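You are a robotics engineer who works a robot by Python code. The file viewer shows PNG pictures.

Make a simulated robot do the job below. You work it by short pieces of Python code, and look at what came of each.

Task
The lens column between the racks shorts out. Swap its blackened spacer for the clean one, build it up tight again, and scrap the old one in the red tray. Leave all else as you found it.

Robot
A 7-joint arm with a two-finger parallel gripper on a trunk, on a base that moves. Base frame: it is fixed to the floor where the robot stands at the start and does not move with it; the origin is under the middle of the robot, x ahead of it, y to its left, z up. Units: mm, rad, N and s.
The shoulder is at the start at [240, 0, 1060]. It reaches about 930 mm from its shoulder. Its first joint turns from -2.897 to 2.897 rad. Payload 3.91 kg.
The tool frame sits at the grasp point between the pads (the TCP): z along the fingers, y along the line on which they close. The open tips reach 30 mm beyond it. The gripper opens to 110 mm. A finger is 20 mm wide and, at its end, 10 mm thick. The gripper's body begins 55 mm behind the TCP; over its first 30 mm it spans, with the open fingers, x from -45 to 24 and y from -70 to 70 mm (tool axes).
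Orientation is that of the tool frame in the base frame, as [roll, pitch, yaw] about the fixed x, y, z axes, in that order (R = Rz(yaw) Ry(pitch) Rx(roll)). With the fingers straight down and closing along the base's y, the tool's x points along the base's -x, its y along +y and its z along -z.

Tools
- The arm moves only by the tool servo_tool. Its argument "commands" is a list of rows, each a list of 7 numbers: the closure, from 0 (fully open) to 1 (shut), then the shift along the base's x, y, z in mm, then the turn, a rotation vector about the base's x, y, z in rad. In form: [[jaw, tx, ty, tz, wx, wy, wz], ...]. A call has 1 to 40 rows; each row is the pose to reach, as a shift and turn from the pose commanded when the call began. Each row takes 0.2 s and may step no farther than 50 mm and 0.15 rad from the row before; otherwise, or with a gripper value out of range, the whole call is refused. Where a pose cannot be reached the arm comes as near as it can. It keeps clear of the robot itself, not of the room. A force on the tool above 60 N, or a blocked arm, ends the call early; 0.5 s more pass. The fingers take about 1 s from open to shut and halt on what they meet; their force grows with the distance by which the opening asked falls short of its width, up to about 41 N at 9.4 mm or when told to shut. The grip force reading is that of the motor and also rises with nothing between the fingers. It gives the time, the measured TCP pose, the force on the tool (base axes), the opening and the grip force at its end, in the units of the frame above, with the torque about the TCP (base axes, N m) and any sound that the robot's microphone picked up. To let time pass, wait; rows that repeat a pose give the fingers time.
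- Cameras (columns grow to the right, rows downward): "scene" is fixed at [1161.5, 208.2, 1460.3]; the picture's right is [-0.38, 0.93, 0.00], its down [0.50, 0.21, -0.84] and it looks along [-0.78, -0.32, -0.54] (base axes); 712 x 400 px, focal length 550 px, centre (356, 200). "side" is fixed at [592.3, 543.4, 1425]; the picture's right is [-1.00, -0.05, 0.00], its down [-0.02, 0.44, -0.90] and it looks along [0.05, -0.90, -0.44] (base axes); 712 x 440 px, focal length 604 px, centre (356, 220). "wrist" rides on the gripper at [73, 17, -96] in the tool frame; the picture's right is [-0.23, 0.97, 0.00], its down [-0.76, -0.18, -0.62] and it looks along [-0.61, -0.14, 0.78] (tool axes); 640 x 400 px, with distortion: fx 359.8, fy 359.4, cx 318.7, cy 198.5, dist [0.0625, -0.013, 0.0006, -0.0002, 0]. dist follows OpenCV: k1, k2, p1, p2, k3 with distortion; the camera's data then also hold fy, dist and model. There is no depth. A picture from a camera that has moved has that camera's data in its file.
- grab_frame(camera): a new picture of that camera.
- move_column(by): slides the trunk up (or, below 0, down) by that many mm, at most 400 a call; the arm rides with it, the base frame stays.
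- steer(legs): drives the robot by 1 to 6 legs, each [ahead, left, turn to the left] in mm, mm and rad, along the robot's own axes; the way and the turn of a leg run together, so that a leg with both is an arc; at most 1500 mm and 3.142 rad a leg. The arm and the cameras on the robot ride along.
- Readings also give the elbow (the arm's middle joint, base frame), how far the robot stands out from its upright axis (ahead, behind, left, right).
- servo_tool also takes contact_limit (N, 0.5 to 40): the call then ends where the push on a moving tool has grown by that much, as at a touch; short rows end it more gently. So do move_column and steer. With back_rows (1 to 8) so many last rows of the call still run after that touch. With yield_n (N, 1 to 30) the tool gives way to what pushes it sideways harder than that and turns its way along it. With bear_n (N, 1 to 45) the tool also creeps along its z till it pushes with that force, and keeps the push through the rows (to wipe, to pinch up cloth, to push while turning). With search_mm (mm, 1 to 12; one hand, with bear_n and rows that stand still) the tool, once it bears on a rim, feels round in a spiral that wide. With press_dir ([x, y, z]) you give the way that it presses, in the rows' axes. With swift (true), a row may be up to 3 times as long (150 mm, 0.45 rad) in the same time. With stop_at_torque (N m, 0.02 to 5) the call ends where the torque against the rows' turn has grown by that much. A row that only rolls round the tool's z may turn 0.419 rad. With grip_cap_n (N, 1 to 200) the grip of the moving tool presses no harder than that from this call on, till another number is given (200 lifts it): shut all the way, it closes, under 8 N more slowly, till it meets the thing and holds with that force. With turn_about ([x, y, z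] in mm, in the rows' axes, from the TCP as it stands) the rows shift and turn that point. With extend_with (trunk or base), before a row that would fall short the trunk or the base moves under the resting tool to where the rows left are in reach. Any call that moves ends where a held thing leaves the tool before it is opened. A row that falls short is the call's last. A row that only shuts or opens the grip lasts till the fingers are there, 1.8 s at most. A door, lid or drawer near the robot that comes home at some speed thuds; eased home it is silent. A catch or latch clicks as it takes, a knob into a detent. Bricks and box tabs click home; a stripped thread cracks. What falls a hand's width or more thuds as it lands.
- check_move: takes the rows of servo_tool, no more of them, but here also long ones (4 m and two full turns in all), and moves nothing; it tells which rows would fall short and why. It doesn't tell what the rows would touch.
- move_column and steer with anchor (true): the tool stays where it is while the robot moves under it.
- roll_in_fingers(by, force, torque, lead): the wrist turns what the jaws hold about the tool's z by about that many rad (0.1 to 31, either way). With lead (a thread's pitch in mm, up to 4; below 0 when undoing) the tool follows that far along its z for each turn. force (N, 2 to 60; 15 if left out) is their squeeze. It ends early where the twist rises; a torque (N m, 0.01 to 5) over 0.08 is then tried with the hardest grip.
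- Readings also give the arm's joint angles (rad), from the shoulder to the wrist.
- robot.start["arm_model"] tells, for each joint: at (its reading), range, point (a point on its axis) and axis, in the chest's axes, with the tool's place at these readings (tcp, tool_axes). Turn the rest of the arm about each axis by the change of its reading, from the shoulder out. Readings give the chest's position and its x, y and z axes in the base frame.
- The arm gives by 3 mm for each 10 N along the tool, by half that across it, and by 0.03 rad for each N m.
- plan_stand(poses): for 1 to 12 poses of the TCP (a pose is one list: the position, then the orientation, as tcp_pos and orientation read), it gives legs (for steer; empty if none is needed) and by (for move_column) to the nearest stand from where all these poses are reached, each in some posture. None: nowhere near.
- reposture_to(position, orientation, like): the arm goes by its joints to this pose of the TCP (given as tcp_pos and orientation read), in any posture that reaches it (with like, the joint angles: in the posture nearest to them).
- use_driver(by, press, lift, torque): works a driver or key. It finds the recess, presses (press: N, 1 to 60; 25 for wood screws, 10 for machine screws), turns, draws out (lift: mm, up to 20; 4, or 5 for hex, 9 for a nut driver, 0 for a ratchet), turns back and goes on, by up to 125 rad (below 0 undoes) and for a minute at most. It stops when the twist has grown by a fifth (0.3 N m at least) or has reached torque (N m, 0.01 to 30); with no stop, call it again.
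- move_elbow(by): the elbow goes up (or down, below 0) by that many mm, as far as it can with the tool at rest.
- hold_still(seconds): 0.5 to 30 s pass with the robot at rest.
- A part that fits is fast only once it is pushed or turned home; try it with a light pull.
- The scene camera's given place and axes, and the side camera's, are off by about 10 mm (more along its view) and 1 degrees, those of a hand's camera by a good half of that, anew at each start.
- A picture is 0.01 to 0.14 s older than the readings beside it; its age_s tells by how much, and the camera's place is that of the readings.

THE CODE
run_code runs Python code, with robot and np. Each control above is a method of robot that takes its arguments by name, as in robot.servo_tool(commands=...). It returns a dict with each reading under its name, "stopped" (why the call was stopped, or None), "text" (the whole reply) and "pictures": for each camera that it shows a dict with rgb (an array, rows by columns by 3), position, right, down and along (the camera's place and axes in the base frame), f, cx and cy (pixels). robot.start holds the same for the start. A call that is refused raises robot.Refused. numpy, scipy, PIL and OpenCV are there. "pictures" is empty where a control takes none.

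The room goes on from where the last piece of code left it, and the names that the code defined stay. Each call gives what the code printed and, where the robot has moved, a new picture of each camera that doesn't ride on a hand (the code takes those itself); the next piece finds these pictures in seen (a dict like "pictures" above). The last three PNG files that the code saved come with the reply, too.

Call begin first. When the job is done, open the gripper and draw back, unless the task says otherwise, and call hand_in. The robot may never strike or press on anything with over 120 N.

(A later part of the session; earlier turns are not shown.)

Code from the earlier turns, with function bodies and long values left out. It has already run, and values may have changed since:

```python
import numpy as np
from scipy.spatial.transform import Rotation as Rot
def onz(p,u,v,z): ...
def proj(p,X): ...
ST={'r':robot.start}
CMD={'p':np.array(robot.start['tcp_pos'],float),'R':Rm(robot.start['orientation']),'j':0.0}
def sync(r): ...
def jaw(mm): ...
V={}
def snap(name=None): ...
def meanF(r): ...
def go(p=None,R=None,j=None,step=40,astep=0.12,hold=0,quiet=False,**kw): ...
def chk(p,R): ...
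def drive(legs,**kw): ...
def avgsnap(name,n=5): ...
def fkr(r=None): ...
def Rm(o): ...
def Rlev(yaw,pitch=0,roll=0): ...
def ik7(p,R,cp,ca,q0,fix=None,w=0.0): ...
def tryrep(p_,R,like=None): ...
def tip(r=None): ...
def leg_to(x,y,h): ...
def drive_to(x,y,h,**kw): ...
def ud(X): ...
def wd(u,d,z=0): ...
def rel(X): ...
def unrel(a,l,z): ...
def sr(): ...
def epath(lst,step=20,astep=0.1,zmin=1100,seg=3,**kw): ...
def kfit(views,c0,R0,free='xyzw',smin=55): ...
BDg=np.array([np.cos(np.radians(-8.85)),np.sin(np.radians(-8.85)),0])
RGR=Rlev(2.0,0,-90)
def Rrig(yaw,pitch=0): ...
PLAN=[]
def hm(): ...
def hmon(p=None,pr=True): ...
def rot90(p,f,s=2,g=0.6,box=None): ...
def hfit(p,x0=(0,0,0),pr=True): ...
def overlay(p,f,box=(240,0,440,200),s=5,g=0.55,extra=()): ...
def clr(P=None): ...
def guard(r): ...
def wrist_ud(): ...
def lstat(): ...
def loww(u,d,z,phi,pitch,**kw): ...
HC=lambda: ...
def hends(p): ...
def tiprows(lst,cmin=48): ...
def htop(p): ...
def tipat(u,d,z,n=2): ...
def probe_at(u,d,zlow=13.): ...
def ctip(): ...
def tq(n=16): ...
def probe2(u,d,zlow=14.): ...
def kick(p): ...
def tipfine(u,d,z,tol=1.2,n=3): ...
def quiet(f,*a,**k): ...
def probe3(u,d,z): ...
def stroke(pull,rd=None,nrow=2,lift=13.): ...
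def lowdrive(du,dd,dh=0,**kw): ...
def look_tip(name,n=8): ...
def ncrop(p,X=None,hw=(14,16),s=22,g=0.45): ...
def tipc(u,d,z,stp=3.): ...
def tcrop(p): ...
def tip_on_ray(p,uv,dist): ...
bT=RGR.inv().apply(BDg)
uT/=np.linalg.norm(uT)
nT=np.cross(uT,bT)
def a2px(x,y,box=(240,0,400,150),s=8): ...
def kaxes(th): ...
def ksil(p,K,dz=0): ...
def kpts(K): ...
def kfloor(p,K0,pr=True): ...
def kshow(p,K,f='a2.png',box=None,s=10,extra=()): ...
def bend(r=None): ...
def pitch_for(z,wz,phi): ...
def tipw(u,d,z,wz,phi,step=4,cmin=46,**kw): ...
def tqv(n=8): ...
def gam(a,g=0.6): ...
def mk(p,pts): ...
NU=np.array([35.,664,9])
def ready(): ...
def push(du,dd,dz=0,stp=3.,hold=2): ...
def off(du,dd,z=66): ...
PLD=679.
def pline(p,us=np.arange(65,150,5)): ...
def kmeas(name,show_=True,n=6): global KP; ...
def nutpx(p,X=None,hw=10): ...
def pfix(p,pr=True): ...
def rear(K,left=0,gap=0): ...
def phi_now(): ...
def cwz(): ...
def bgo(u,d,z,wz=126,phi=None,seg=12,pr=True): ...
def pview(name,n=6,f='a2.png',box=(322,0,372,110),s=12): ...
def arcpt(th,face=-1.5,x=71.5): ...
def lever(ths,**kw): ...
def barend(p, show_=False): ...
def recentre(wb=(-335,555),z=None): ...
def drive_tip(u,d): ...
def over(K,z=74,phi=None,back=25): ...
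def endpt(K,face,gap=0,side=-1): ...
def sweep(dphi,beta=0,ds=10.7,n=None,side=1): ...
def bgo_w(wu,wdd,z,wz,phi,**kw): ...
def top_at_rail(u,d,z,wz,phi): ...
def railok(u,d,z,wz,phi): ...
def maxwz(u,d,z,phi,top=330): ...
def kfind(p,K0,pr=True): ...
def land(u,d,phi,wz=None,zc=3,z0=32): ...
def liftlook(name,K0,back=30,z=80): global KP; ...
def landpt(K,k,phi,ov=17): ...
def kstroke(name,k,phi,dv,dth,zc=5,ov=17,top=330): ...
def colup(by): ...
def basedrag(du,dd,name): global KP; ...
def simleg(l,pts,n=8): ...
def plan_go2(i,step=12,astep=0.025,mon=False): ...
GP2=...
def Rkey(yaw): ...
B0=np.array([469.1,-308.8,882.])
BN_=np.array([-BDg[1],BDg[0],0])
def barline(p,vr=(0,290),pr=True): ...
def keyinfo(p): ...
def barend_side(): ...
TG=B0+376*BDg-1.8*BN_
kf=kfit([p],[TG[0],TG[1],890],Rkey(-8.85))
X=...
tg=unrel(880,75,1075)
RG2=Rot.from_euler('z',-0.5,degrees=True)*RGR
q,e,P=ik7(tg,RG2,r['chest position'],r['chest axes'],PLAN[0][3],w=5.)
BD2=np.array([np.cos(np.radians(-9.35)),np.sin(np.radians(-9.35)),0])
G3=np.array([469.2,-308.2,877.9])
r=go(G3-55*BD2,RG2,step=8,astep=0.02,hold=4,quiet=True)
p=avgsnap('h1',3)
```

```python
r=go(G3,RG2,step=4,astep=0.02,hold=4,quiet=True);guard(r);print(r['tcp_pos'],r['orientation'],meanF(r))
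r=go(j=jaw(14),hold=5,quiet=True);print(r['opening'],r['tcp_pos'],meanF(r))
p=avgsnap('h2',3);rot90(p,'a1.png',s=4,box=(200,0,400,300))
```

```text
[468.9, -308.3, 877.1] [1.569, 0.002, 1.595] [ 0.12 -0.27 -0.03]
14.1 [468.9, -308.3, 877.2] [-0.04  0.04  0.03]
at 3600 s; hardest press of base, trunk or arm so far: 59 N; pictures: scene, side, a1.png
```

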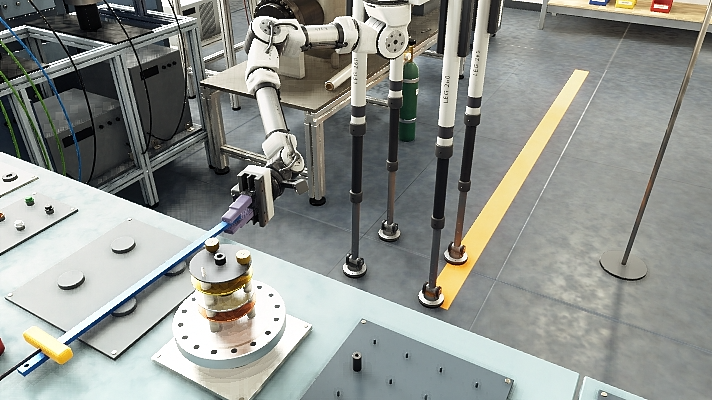

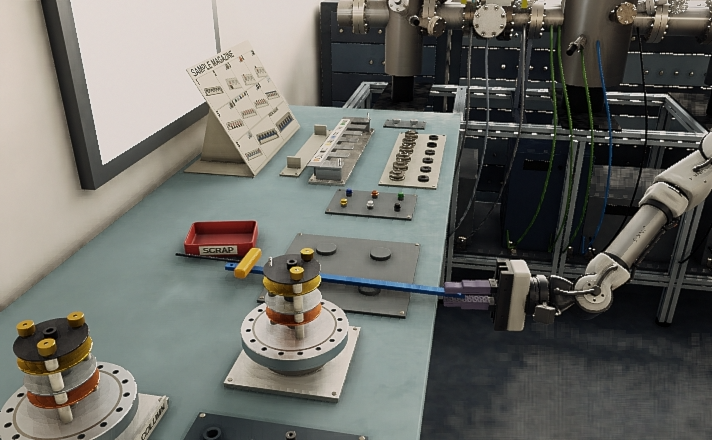

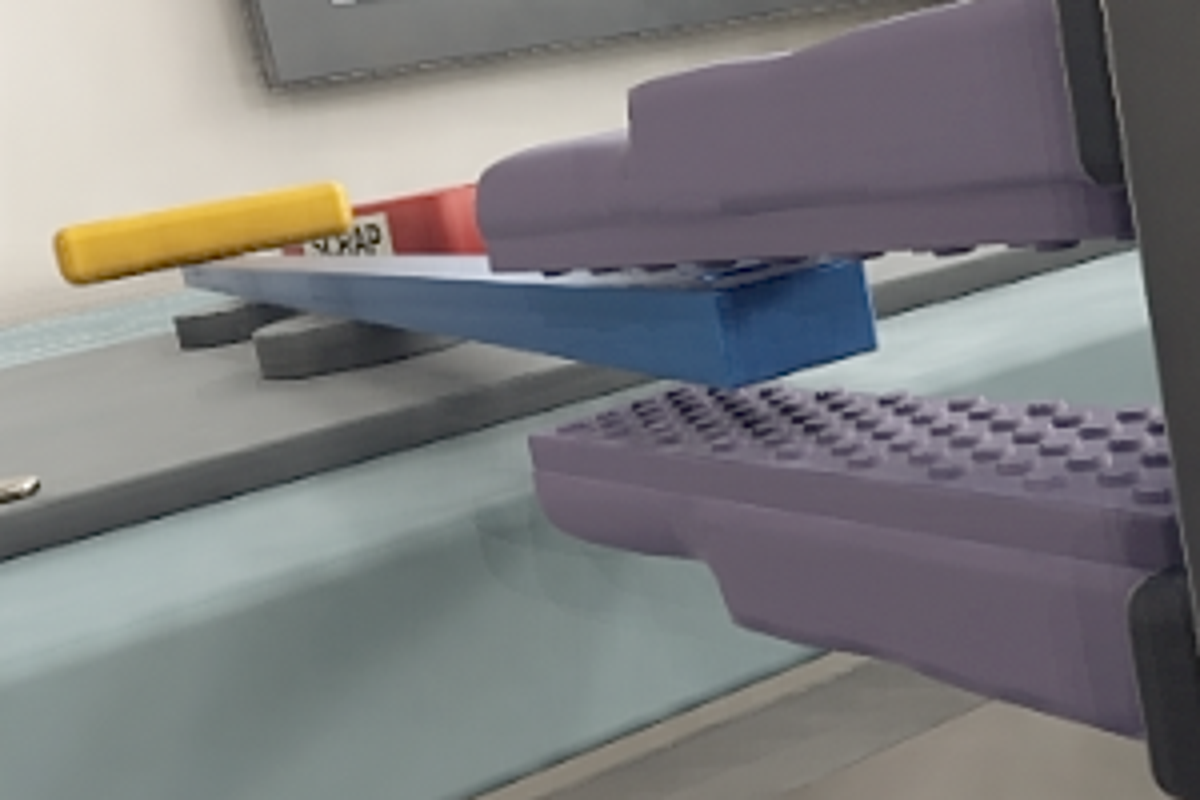

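```python
r=go(G3+[0,0,1.6],RG2,step=0.5,hold=4,quiet=True);print(r['tcp_pos'],meanF(r))
p=avgsnap('h3',3);HREF0=hmon(p)
r=go(j=1.0,hold=10,quiet=True,grip_cap_n=6);print(r['opening'],r['gripper_force'],r['tcp_pos'],meanF(r),r['ft_torque']);hmon()
r=go(j=1.0,hold=6,quiet=True,grip_cap_n=200);print(r['opening'],r['gripper_force'],r['tcp_pos'],meanF(r),r['ft_torque'])
p=avgsnap('h4',3);hmon(p);rot90(p,'a1.png',s=4,box=(200,0,400,300));GP3=(np.array(r['tcp_pos']),Rm(r['orientation']),r['robot x, y, heading'],r['chest position'][2],r['joint angles'],CMD['p'].copy())
```

```text
[469.2, -308.5, 879.7] [ 0.06  0.16 -0.36]
handle u 339.79 v 50.23 len 73.71 thick 14.15 ang 79.75
8.1 33.0 [469.3, -308.5, 879.4] [-0.06  0.03  0.02] [-0.02, 0.03, 0.02]
handle u 340.52 v 50.16 len 73.63 thick 14.21 ang 79.82
8.1 32.7 [469.3, -308.5, 879.4] [-0.17  0.07 -0.1 ] [0.0, 0.04, 0.0]
handle u 340.53 v 50.15 len 73.58 thick 14.22 ang 79.79
at 3606 s; hardest press of base, trunk or arm so far: 59 N; pictures: scene, side, a1.png
```

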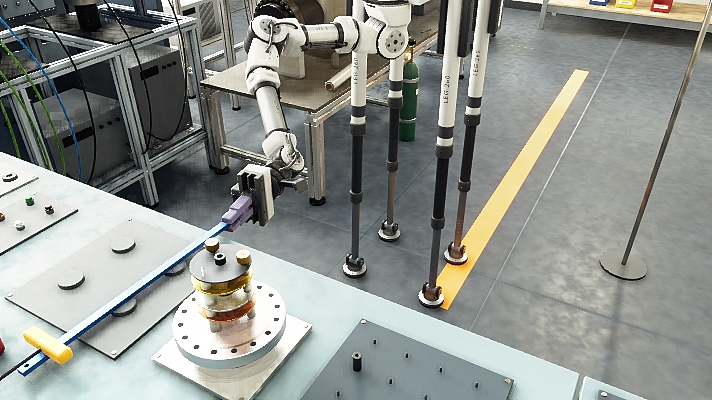

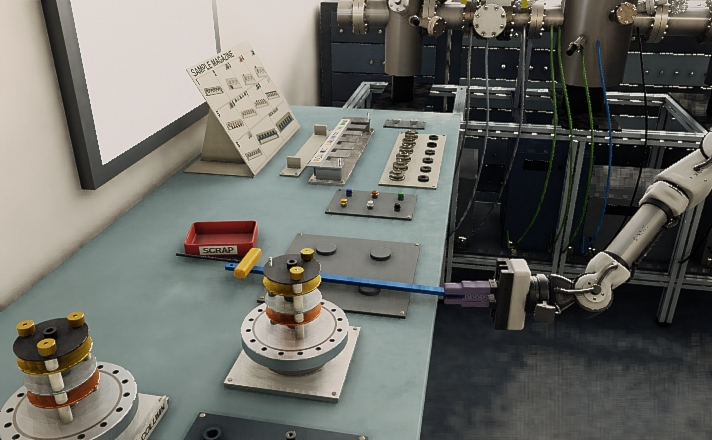

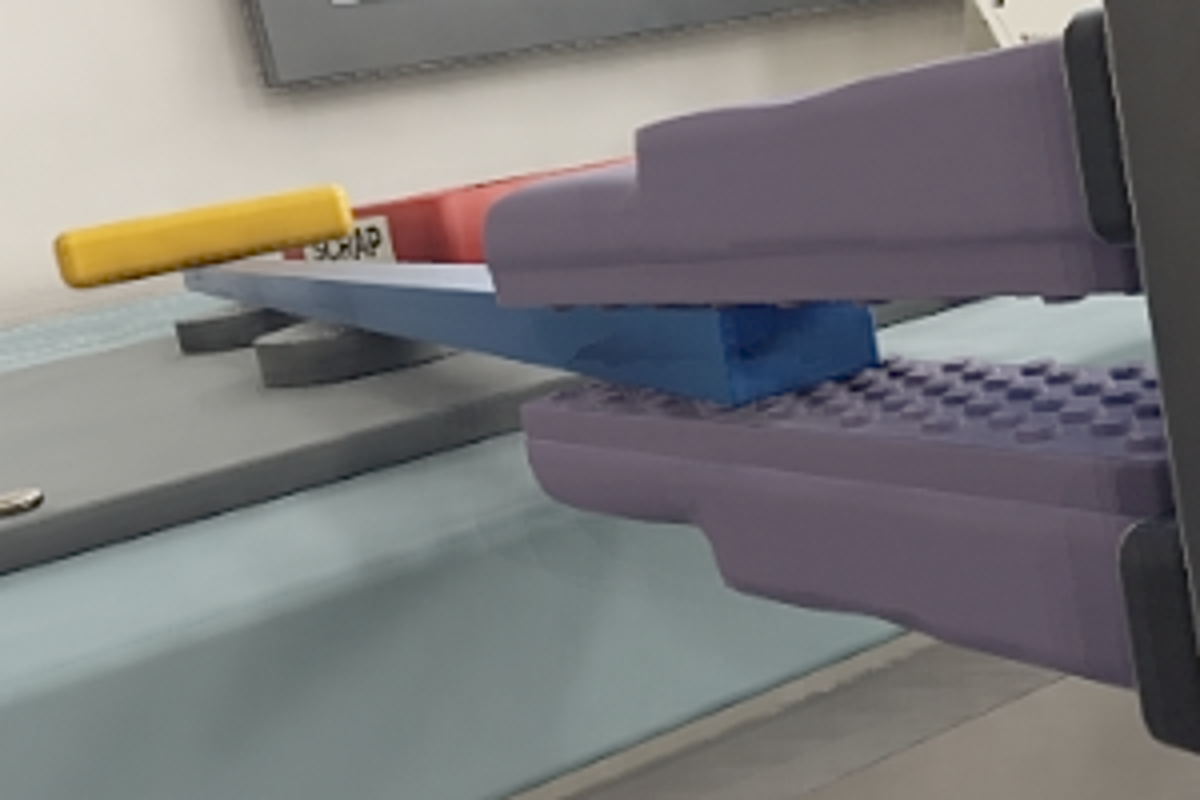

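```python
r=go(j=1.0,hold=8,quiet=True,grip_cap_n=200);print(r['opening'],r['gripper_force'])
if r['gripper_force']<39:
    r=go(j=jaw(13),hold=6,quiet=True);print(r['opening'],r['gripper_force']);hmon()
    r=go(j=1.0,hold=10,quiet=True,grip_cap_n=200);print(r['opening'],r['gripper_force'],r['tcp_pos'],meanF(r),r['ft_torque'])
p=avgsnap('h4',3);hmon(p);print([l for l in r['text'].split('\n') if 'grip' in l])
```

```text
8.1 32.8
13.0 0.1
handle u 340.74 v 50.01 len 73.73 thick 14.08 ang 79.77
7.8 41.3 [469.3, -308.5, 879.4] [ 0.1   0.   -0.01] [0.0, 0.0, 0.06]
handle u 340.59 v 50.11 len 73.51 thick 14.18 ang 79.86
['gripper_force: 41.3']
at 3613 s; hardest press of base, trunk or arm so far: 59 N; pictures: scene, side
```

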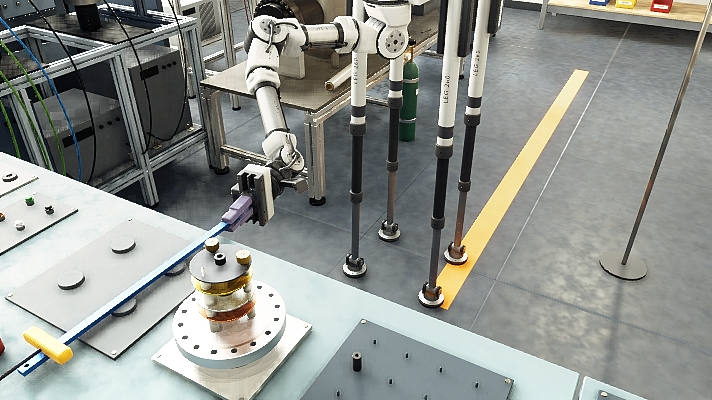

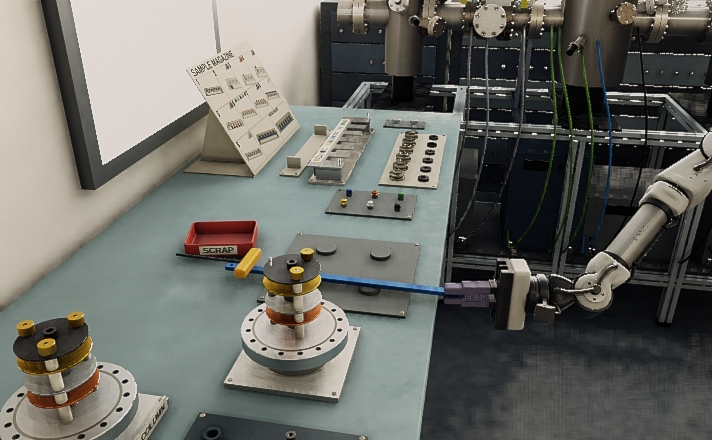

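```python
Rg=Rm(p['ori']);tg=p['tcp']
Hw=B0+375.8*BDg-2.5*BN_;Hw[2]=tg[2]+12;Tw=B0+517.0*BDg-3.0*BN_;Tw[2]=tg[2]+12
HH2=Rg.inv().apply(Hw-tg);HT2=Rg.inv().apply(Tw-tg);print('handle',HH2.round(1),[round(HH2@v,1) for v in(bT,nT,uT)],'tip',HT2.round(1),[round(HT2@v,1) for v in(bT,nT,uT)])
print('pred handle px',proj(p,Hw).round(2),'tip px',proj(p,Tw).round(2),'ends',proj(p,Hw+42*BN_).round(1),proj(p,Hw-42*BN_).round(1),hends(p),htop(p))
H_rest=hmon(p);V['rig_rest']=p
r=go(CMD['p']+[0,0,8],RG2,step=0.7,hold=3,quiet=True);guard(r);print(r['tcp_pos'],r['orientation'],tqv(3));hmon()
r=go(CMD['p']+[0,0,22],RG2,step=2,hold=3,quiet=True);guard(r);print(r['tcp_pos'],r['orientation'],tqv(3))
p=avgsnap('h5',5);H_free=hmon(p);print(hends(p),htop(p));rot90(p,'a1.png',s=4,box=(200,0,400,300))
```

```text
handle [-69.6  11.9 369.2] [np.float64(375.7), np.float64(1.2), np.float64(11.9)] tip [-95.2  11.9 508. ] [np.float64(516.9), np.float64(2.2), np.float64(11.9)]
pred handle px [341.89  51.65] tip px [340.62  40.68] ends [335.2  13.8] [348.   85.9] [13.99 88.29 51.14 74.31] (np.float64(347.84), np.float64(10.0))
handle u 340.59 v 50.11 len 73.51 thick 14.18 ang 79.86
[469.8, -308.0, 886.4] [1.587, -0.002, 1.593] [ 0.495 -0.007  0.137]
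handle u 339.56 v 50.29 len 73.34 thick 14.26 ang 79.77
[469.3, -308.4, 909.3] [1.576, -0.003, 1.594] [ 0.477  0.023 -0.686]
handle u 339.38 v 50.14 len 73.20 thick 14.36 ang 79.52
[14.22 87.54 50.88 73.32] (np.float64(346.45), np.float64(10.11))
at 3622 s; hardest press of base, trunk or arm so far: 59 N; pictures: scene, side, a1.png
```

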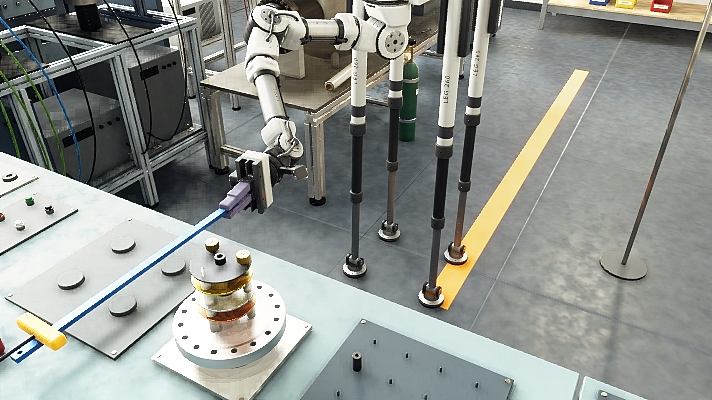

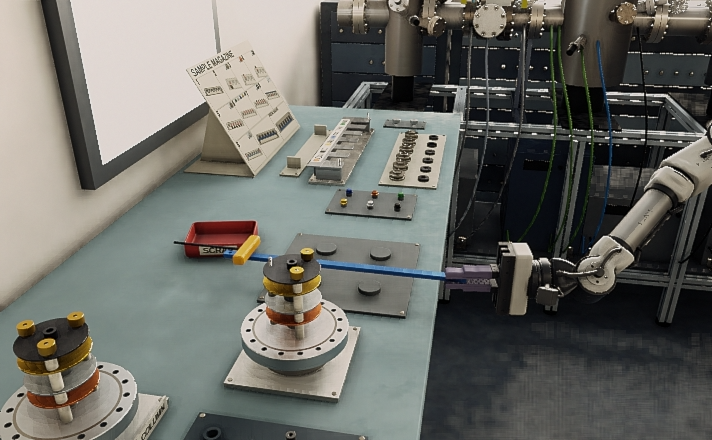

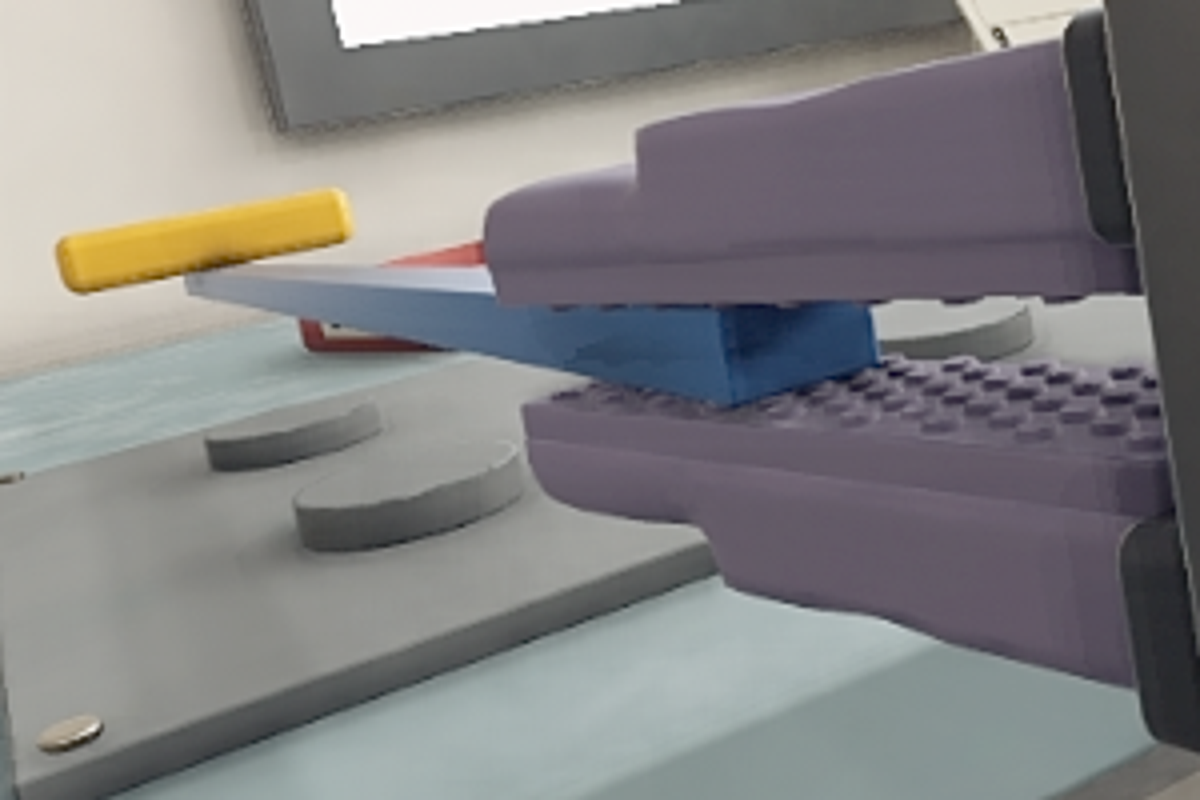

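```python
HH=375.7*bT+1.2*nT+10.5*uT;HT=516.9*bT+2.2*nT+10.0*uT;HE=418.5*bT+1.3*nT-1.6*uT;HREF=H_free.copy();HF0=hfit(p);HE0=hends(p);V['rig_free']=p
r=robot.move_column(by=145,contact_limit=15);guard(r);sync(r);hm();sr()
plan_go2(0,step=5,astep=0.008,mon=True)
r=drive_to(-552,-129,-17,contact_limit=15);guard(r);hm()
```

```text
handle offset left 0.57 up 0.80 fwd -7.0  res 0.24
   key shift (du,dv,len,thick,ang) [-0.    0.98  1.01  0.59 -0.32]
q [ 0.57  1.83 -2.12  1.57 -0.25 -0.82 -2.4 ] sh [ 240.   -6. 1150.] el [ 553. -170. 1226.] wr [ 789.   44. 1055.] tcp [ 991.   79. 1054.] tip(u,d,z) [ 1328. -1257.  1061.]  
0 elbow corr -2 q [ 0.68  1.88 -2.11  1.83 -0.26 -0.98 -2.42] sh [ 240.   -6. 1150.] el [ 531. -200. 1242.] wr [ 721.   40. 1050.] tcp [ 923.   75. 1051.] tip(u,d,z) [ 1262. -1254.  1066.]  
   key shift (du,dv,len,thick,ang) [-0.17  0.35 -0.59  0.63 -0.3 ]
base [-555.2, -132.4, -0.297] tcp [352.7, -328.0, 1051.7] elbow [-103.4, -475.2, 1242.2] stop None
  tip [ 845. -486. 1065.] 7.8
   key shift (du,dv,len,thick,ang) [-0.6  -0.21 -0.59 -0.74 -0.02]
at 3638 s; hardest press of base, trunk or arm so far: 59 N; pictures: scene, side
```

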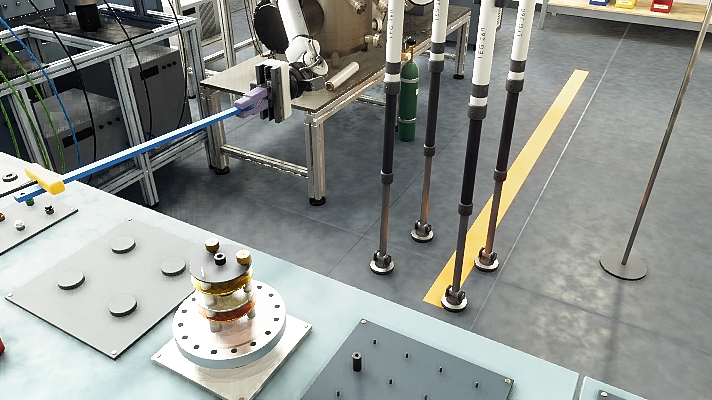

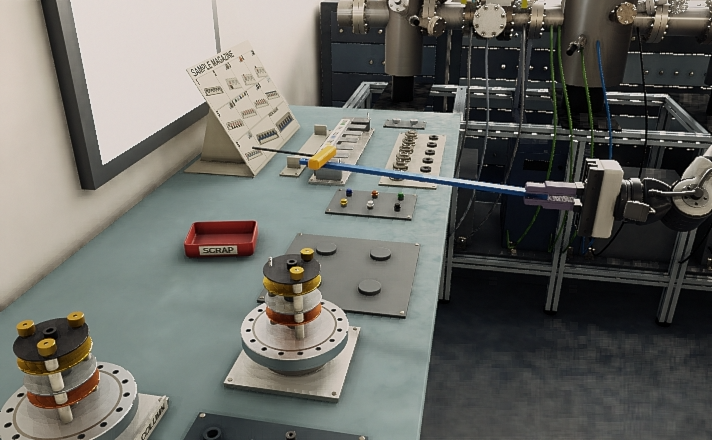

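```python
r=drive_to(-430,200,-85,contact_limit=15);guard(r);hm();print(hends(snap()))
for i in range(1,10): plan_go2(i,step=7,astep=0.012,mon=True)
p=avgsnap('h6',4);print(hends(p),htop(p));hfit(p)
```

```text
base [-430.3, 201.2, -1.485] tcp [-268.2, -715.2, 1049.5] elbow [-573.9, -346.0, 1238.7] stop None
  tip [ -232. -1231.  1063.] 7.8
   key shift (du,dv,len,thick,ang) [-1.3   0.2   0.19 -0.61  0.21]
[13.73 87.45 50.59 73.72]
1 elbow corr -14 q [ 0.7   1.76 -2.12  1.86 -0.39 -1.01 -2.44] sh [ 242.    3. 1148.] el [ 535. -203. 1196.] wr [ 705.   50. 1000.] tcp [ 905.   94. 1001.] tip(u,d,z) [ 251. -312. 1012.]  
   key shift (du,dv,len,thick,ang) [-1.21  0.85  0.19 -0.63  0.38]
2 elbow corr -15 q [ 0.7   1.64 -2.14  1.84 -0.51 -1.01 -2.46] sh [ 243.    3. 1141.] el [ 539. -205. 1145.] wr [692.  59. 950.] tcp [890. 113. 950.] tip(u,d,z) [ 295. -340.  963.]  
   key shift (du,dv,len,thick,ang) [-1.37  0.14  0.79 -0.54  0.18]
3 elbow corr -16 q [ 0.69  1.48 -2.17  1.79 -0.66 -1.01 -2.46] sh [ 244.    3. 1143.] el [ 538. -200. 1091.] wr [678.  69. 893.] tcp [873. 132. 895.] tip(u,d,z) [ 331. -367.  911.]  
   key shift (du,dv,len,thick,ang) [-1.49 -0.78  1.51 -0.45 -0.01]
4 elbow corr -17 q [ 0.69  1.36 -2.19  1.74 -0.79 -0.99 -2.46] sh [ 243.    3. 1141.] el [ 530. -195. 1045.] wr [663.  77. 847.] tcp [854. 151. 848.] tip(u,d,z) [ 370. -399.  862.]  
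   key shift (du,dv,len,thick,ang) [-1.41 -0.04  1.11 -0.66  0.22]
5 elbow corr -16 q [ 0.67  1.23 -2.21  1.66 -0.93 -0.96 -2.43] sh [ 243.    3. 1140.] el [ 521. -183. 1001.] wr [649.  86. 796.] tcp [837. 169. 796.] tip(u,d,z) [ 408. -429.  811.]  
   key shift (du,dv,len,thick,ang) [-1.38 -0.02  0.64 -1.2   0.32]
6 elbow corr -11 q [ 0.62  1.14 -2.26  1.54 -1.05 -0.97 -2.34] sh [ 243.    2. 1140.] el [ 518. -160.  970.] wr [635.  97. 744.] tcp [819. 187. 745.] tip(u,d,z) [ 442. -459.  758.]  
   key shift (du,dv,len,thick,ang) [-1.72 -0.81  0.47 -0.64 -0.43]
7 elbow corr -14 q [ 0.59  1.02 -2.26  1.42 -1.2  -0.95 -2.26] sh [ 243.    2. 1140.] el [ 503. -140.  933.] wr [621. 106. 695.] tcp [800. 205. 696.] tip(u,d,z) [ 479. -493.  710.]  
   key shift (du,dv,len,thick,ang) [-1.54  0.04  0.08 -1.23  0.12]
8 elbow corr -5 q [ 0.5   0.94 -2.29  1.25 -1.3  -0.98 -2.15] sh [ 243.    3. 1140.] el [ 497. -108.  908.] wr [608. 116. 646.] tcp [782. 224. 647.] tip(u,d,z) [ 514. -527.  663.]  
   key shift (du,dv,len,thick,ang) [-1.6  -0.55  0.83 -0.98  0.06]
9 elbow corr -2 q [ 0.39  0.84 -2.3   1.05 -1.38 -1.02 -2.02] sh [ 243.    2. 1140.] el [486. -70. 882.] wr [594. 124. 596.] tcp [763. 239. 598.] tip(u,d,z) [ 545. -563.  612.]  
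   key shift (du,dv,len,thick,ang) [-1.63 -0.33 -0.44 -1.28  0.13]
[14.59 86.83 50.71 72.24] (np.float64(344.22), np.float64(10.01))
handle offset left 0.60 up 0.77 fwd 0.6  res 0.26
at 3673 s; hardest press of base, trunk or arm so far: 59 N; pictures: scene, side
```

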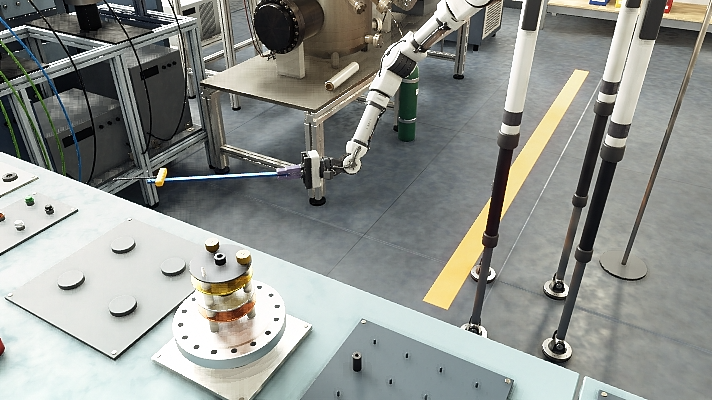

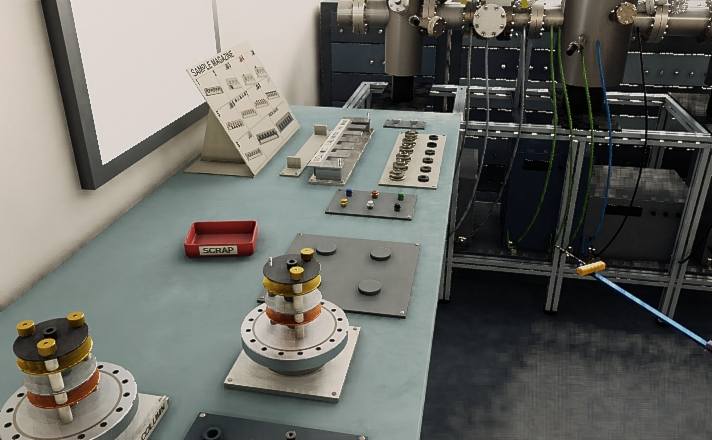

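```python
LS=wd(385,-1500);print(LS)
simleg(leg_to(LS[0],LS[1],-133.5),[tip()],n=8)
r=ST['r'];hd=np.degrees(r['robot x, y, heading'][2]);off_=np.array(r['tcp_pos'])-fkr()[2]
for wa,wl in[(637,167),(620,150),(650,150),(610,120)]:
    for ch in(620,640,660,680,700):
        R=Rrig(hd+27,-9.3);p_=unrel(wa,wl,124)+R.apply([0,0,205]);cp=np.array(r['chest position'])*[1,1,0]+[0,0,ch]
        q,e,P=ik7(p_-off_,R,cp,r['chest axes'],np.array(r['joint angles']),w=5.);print((wa,wl),ch,q.round(2),'err %.1f clr %.0f'%(e,clr(P)),rel(P[3]).round(0))
```

```text
[ 69.8542405  -42.19165454   0.        ]
base [-430.  201.  -85.]  w[ 121. -992.  612.] ud[ 545. -563.]
base [-359.  195.  -91.]  w[   64. -1049.   612.] ud[ 495. -499.]
base [-289.  182.  -97.]  w[    1. -1100.   612.] ud[ 438. -441.]
base [-220.  161. -103.]  w[  -68. -1145.   612.] ud[ 375. -389.]
base [-154.  133. -109.]  w[ -140. -1181.   612.] ud[ 307. -344.]
base [ -91.   98. -115.]  w[ -216. -1210.   612.] ud[ 235. -307.]
base [ -33.   57. -121.]  w[ -295. -1231.   612.] ud[ 159. -277.]
base [  21.   10. -127.]  w[ -375. -1243.   612.] ud[  81. -256.]
base [  70.  -42. -134.]  w[ -457. -1247.   612.] ud[   0. -243.]
(637, 167) 620 [ 0.29  0.93 -2.21  1.08 -1.21 -0.77 -2.08] err 0.1 clr 29 [516. -49. 388.]
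(637, 167) 640 [ 0.24  0.89 -2.2   0.97 -1.26 -0.78 -2.  ] err 0.1 clr 39 [510. -33. 398.]
(637, 167) 660 [ 0.17  0.85 -2.2   0.85 -1.3  -0.79 -1.91] err 0.1 clr 47 [502. -13. 408.]
(637, 167) 680 [ 0.08  0.81 -2.2   0.7  -1.33 -0.81 -1.8 ] err 0.3 clr 53 [491.  11. 417.]
(637, 167) 700 [-0.06  0.75 -2.19  0.49 -1.35 -0.83 -1.65] err 0.7 clr 54 [472.  45. 424.]
(620, 150) 620 [ 0.36  0.94 -2.26  1.17 -1.21 -0.8  -2.12] err 0.1 clr 29 [512. -71. 390.]
(620, 150) 640 [ 0.32  0.9  -2.25  1.07 -1.26 -0.8  -2.05] err 0.0 clr 38 [506. -57. 399.]
(620, 150) 660 [ 0.27  0.86 -2.25  0.96 -1.3  -0.81 -1.97] err 0.0 clr 47 [500. -39. 408.]
(620, 150) 680 [ 0.19  0.82 -2.24  0.83 -1.34 -0.83 -1.88] err 0.1 clr 54 [491. -18. 418.]
(620, 150) 700 [ 0.09  0.77 -2.23  0.67 -1.36 -0.85 -1.77] err 0.3 clr 58 [480.   8. 427.]
(650, 150) 620 [ 0.3   0.95 -2.23  1.05 -1.25 -0.76 -2.02] err 0.1 clr 31 [519. -54. 392.]
(650, 150) 640 [ 0.25  0.91 -2.23  0.95 -1.29 -0.77 -1.94] err 0.1 clr 41 [512. -37. 402.]
(650, 150) 660 [ 0.18  0.87 -2.22  0.82 -1.33 -0.79 -1.84] err 0.1 clr 49 [505. -17. 411.]
(650, 150) 680 [ 0.08  0.82 -2.22  0.66 -1.36 -0.81 -1.73] err 0.3 clr 55 [493.   9. 419.]
(650, 150) 700 [-0.07  0.75 -2.22  0.42 -1.37 -0.83 -1.56] err 1.1 clr 53 [471.  47. 423.]
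(610, 120) 620 [ 0.45  0.97 -2.32  1.24 -1.24 -0.82 -2.11] err 0.1 clr 31 [509. -97. 395.]
(610, 120) 640 [ 0.41  0.92 -2.32  1.14 -1.28 -0.83 -2.04] err 0.1 clr 40 [503. -84. 404.]
(610, 120) 660 [ 0.37  0.88 -2.32  1.04 -1.33 -0.84 -1.97] err 0.0 clr 48 [498. -68. 413.]
(610, 120) 680 [ 0.31  0.84 -2.31  0.92 -1.36 -0.85 -1.89] err 0.1 clr 55 [491. -49. 422.]
(610, 120) 700 [ 0.23  0.79 -2.3   0.78 -1.39 -0.87 -1.8 ] err 0.2 clr 60 [482. -26. 430.]
at 3673 s; hardest press of base, trunk or arm so far: 59 N; pictures: none, as the robot has not moved
```

```python
R=Rrig(hd+27,0.3);ch=ST['r']['chest position'][2];p_=unrel(615,130,ch-556)+R.apply([0,0,205])
if chk(p_,R): r=go(p_,R,step=4,astep=0.008,hold=2,quiet=True);guard(r)
sr();hm()
LS=wd(440,-1490);r=drive_to(LS[0],LS[1],-133.5,contact_limit=15);guard(r);hm();sr()
for i in range(2):
    r=robot.move_column(by=-200,contact_limit=15);guard(r);sync(r);hm();lstat()
```

```text
q [ 0.31  0.81 -2.23  0.91 -1.48 -0.96 -1.9 ] sh [ 243.    2. 1139.] el [486. -45. 875.] wr [614. 130. 586.] tcp [776. 256. 587.] tip(u,d,z) [ 589. -572.  601.]  
   key shift (du,dv,len,thick,ang) [-1.36  0.05 -0.71 -0.84  0.14]
base [129.4, -56.9, -2.318] tcp [-208.7, -797.8, 587.2] elbow [-232.6, -382.0, 876.8] stop None
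  tip [ -349. -1295.   600.] 7.8
   key shift (du,dv,len,thick,ang) [-1.27  0.51 -0.19 -0.89 -0.24]
q [ 0.3   0.81 -2.23  0.91 -1.48 -0.96 -1.9 ] sh [ 242.    1. 1138.] el [485. -46. 874.] wr [613. 130. 586.] tcp [775. 256. 586.] tip(u,d,z) [ 113. -207.  600.]  
   key shift (du,dv,len,thick,ang) [-1.57  0.33  0.32 -1.13 -0.18]
q [ 0.3   0.81 -2.23  0.89 -1.48 -0.97 -1.89] h 940.1 clr 227 base [  446. -1492.] el [  126. -1128.   676.] wr [ 189.5 -921.   385.4] phi -9.35 pitch 0.29 tip [ 113.1 -205.7  399. ]
   key shift (du,dv,len,thick,ang) [-1.83  0.28 -0.29 -0.9  -0.29]
q [ 0.29  0.8  -2.23  0.88 -1.48 -0.97 -1.88] h 742.8 clr 90 base [  446. -1492.] el [  128. -1127.   477.] wr [ 190.  -922.2  185.7] phi -9.35 pitch 0.29 tip [ 113.6 -207.   199.3]
at 3715 s; hardest press of base, trunk or arm so far: 59 N; pictures: scene, side
```

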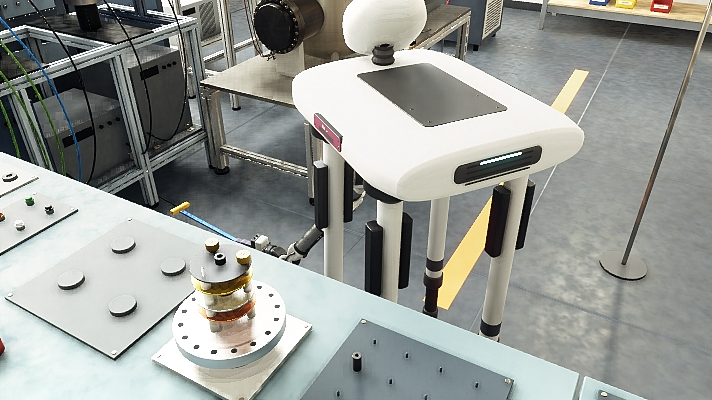

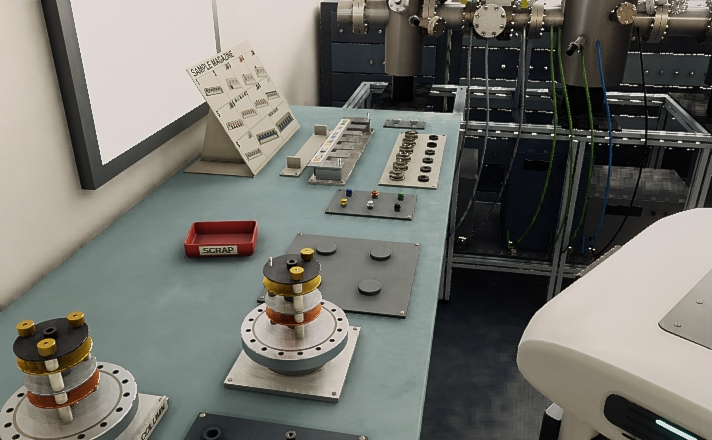

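```python
r=robot.move_column(by=-56,contact_limit=15);guard(r);sync(r);lstat()
w=wrist_ud();loww(w[0],w[1],128,-9.5,-2.0,step=3,astep=0.005,cmin=48);hm()
p=pfix(avgsnap('n1',5));overlay(p,'a1.png',(260,0,440,200),s=5,extra=[(wd(*NU),(255,0,0)),(tip(),(0,255,0)),(wd(0,0,100),(0,255,255)),(wd(0,0,178),(0,255,255))])
print(PLD,NU)
```

```text
q [ 0.28  0.8  -2.24  0.87 -1.47 -0.98 -1.87] h 687.9 clr 54 base [  446. -1492.] el [  130. -1126.   422.] wr [ 188.5 -922.3  128.3] phi -9.23 pitch 0.29 tip [ 113.5 -206.9  141.9]
q [ 0.28  0.8  -2.24  0.87 -1.45 -0.94 -1.87] h 687.9 clr 53 base [  446. -1492.] el [  130. -1126.   422.] wr [ 189.9 -923.7  127.9] phi -9.68 pitch -2.16 tip [ 109.4 -209.   111.1]
   key shift (du,dv,len,thick,ang) [-1.77  0.41  0.84 -1.32 -0.62]
   plinth line off by 1.14 px (7), nut sideways 0.00
679.0 [ 35. 664.   9.]
at 3721 s; hardest press of base, trunk or arm so far: 59 N; pictures: scene, side, a1.png
```

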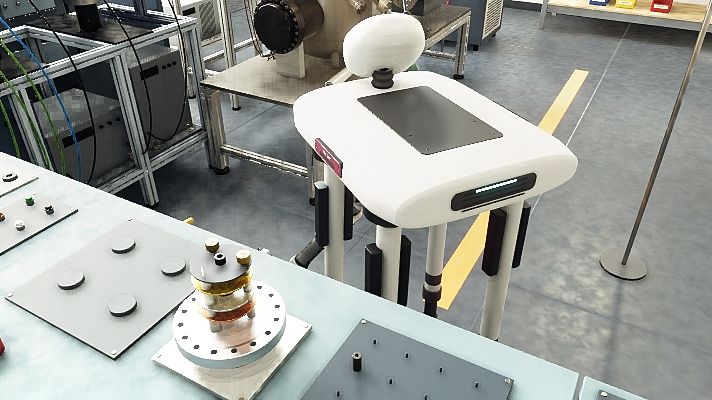

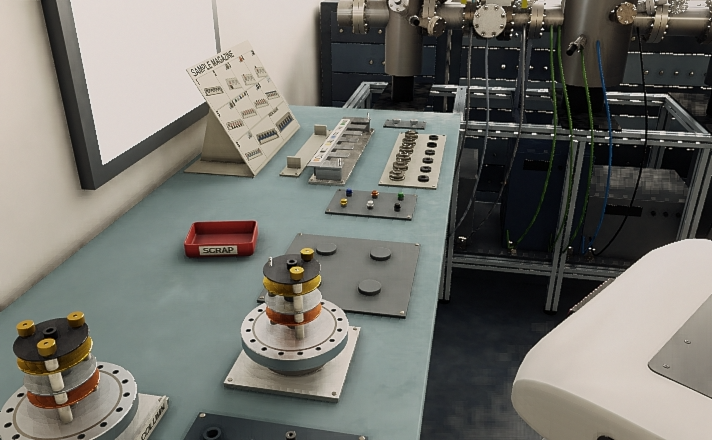

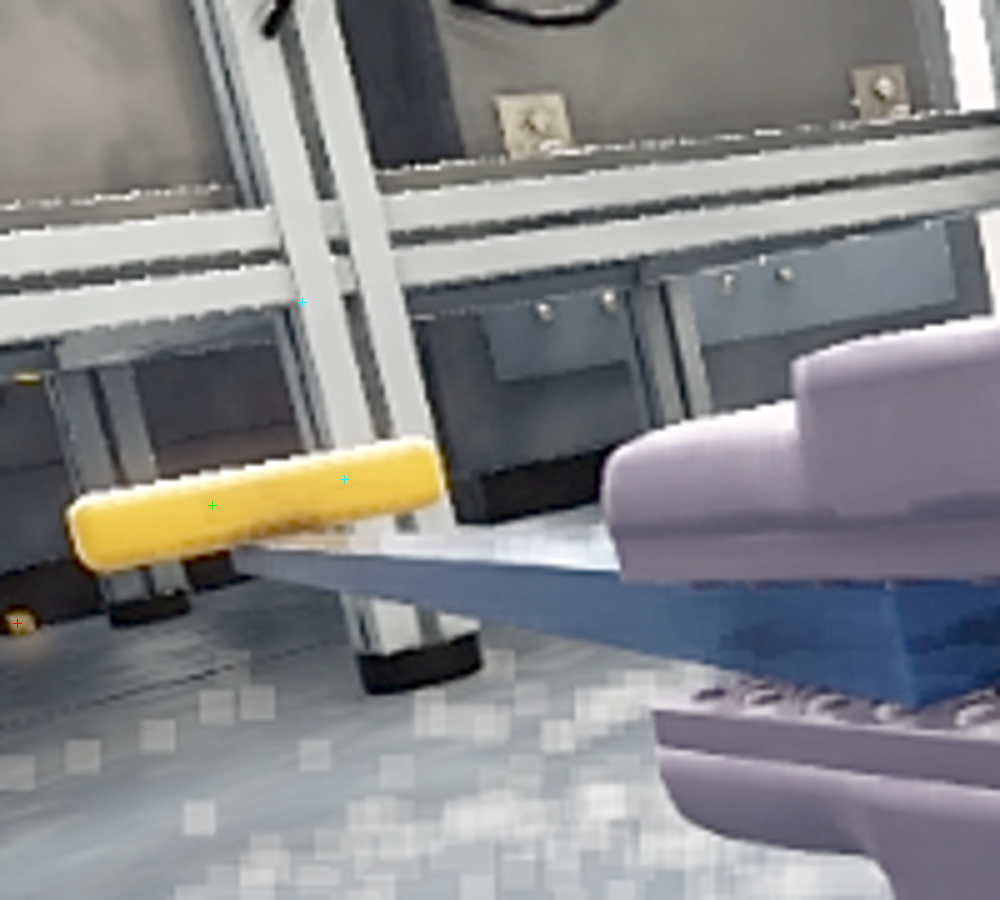

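```python
lowdrive(0,380,contact_limit=12);hm()
lowdrive(-20,290,contact_limit=12);hm()
p=pfix(avgsnap('n2',5));overlay(p,'a1.png',(260,0,440,200),s=5,extra=[(wd(*NU),(255,0,0)),(tip(),(0,255,0))]);hfit(p);print(hends(p),htop(p))
for z in(70,60,50,40): print(z,top_at_rail(40,660,z,126,-10))
```

```text
after drive clr 50
q [ 0.26  0.8  -2.23  0.84 -1.45 -0.94 -1.86] h 688.2 clr 51 base [  452. -1110.] el [ 138. -747.  422.] wr [ 191.1 -540.6  127. ] phi -9.79 pitch -2.21 tip [109.1 173.9 109.4]
   key shift (du,dv,len,thick,ang) [-0.58  0.73  1.41  1.74 -0.19]
after drive clr 55
q [ 0.27  0.79 -2.24  0.86 -1.45 -0.94 -1.87] h 687.4 clr 53 base [ 439. -826.] el [ 124. -458.  419.] wr [ 184.2 -255.7  127.3] phi -9.68 pitch -2.16 tip [103.6 459.  110.5]
   key shift (du,dv,len,thick,ang) [-0.49  0.63 -0.96  0.01  0.09]
   plinth line off by 0.30 px (25), nut sideways 0.00
handle offset left -0.16 up -1.92 fwd -0.5  res 0.40
[15.27 87.61 51.44 72.34] (np.float64(345.35), np.float64(10.53))
70 ([[183.0, 119.0], [163.0, 123.0], [154.0, 129.0], [124.0, 136.0], [100.0, 142.0], [102.0, 167.0], [57.0, 171.0]], -5.3)
60 ([[184.0, 115.0], [164.0, 120.0], [155.0, 126.0], [125.0, 133.0], [101.0, 140.0], [104.0, 165.0], [59.0, 170.0]], -6.1)
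50 ([[185.0, 112.0], [165.0, 117.0], [156.0, 124.0], [126.0, 131.0], [102.0, 138.0], [105.0, 163.0], [60.0, 168.0]], -6.9)
40 ([[186.0, 109.0], [166.0, 114.0], [157.0, 121.0], [128.0, 129.0], [103.0, 136.0], [107.0, 161.0], [62.0, 166.0]], -7.7)
at 3737 s; hardest press of base, trunk or arm so far: 59 N; pictures: scene, side, a1.png
```

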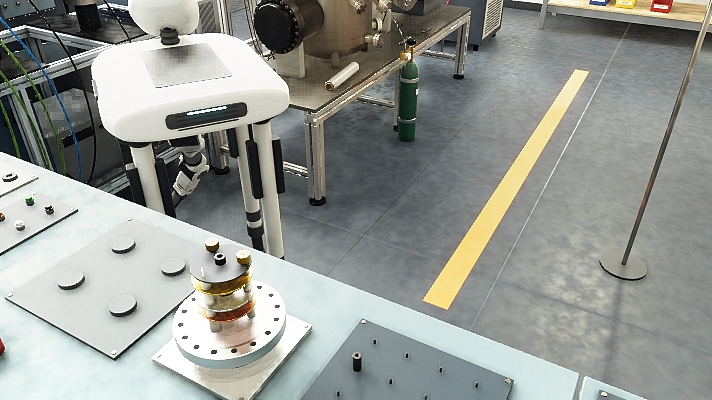

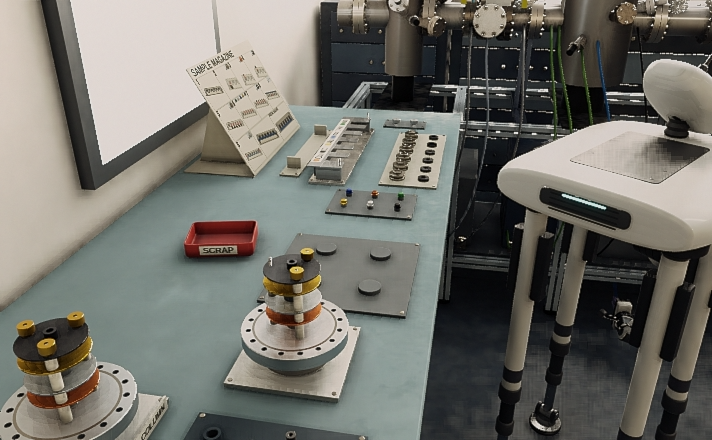

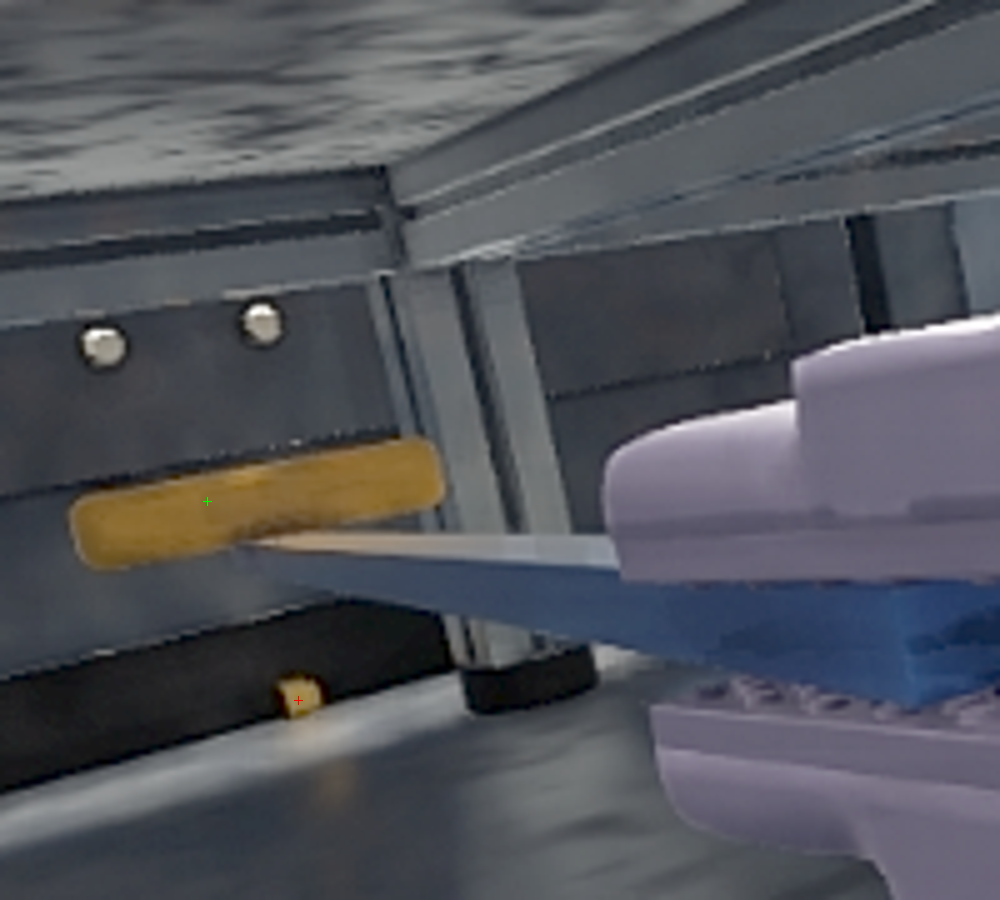

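```python
t=ud(tip());w=wrist_ud();loww(w[0],w[1],127,-9.7,-6.6,step=3,astep=0.005,cmin=48);hm()
t=ud(tip());lowdrive(50-t[0],585-t[1],contact_limit=10);hm()
p=pfix(avgsnap('n3',6));overlay(p,'a1.png',(305,0,375,110),s=12,extra=[(wd(*NU),(255,0,0)),(tip(),(0,255,0))]);print(hends(p),htop(p),nutpx(p),proj(p,wd(*NU)).round(2),proj(V['n3'],wd(*NU)).round(2),proj(V['n3'],tip()).round(2))
```

```text
q [ 0.27  0.79 -2.23  0.86 -1.42 -0.87 -1.88] h 687.4 clr 53 base [ 439. -826.] el [ 124. -458.  419.] wr [ 184.2 -256.7  125.7] phi -9.97 pitch -6.48 tip [100.6 454.3  54.6]
   key shift (du,dv,len,thick,ang) [-0.47  0.56  0.68  0.99  0.03]
after drive clr 51
q [ 0.25  0.79 -2.23  0.83 -1.42 -0.87 -1.87] h 688.2 clr 51 base [ 392. -696.] el [  79. -330.  420.] wr [ 135.2 -126.2  124.8] phi -9.97 pitch -6.60 tip [ 51.7 584.7  52.2]
   key shift (du,dv,len,thick,ang) [-0.89  0.51 -0.59  0.23 -0.17]
   plinth line off by 0.87 px (16), nut sideways 0.00
[15.04 87.87 51.46 72.83] (np.float64(345.32), np.float64(10.62)) (array([321.06534918,  44.32626091]), np.float64(64.4375)) [320.06  43.11] [319.16  43.12] [337.32  41.14]
at 3745 s; hardest press of base, trunk or arm so far: 59 N; pictures: scene, side, a1.png
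```

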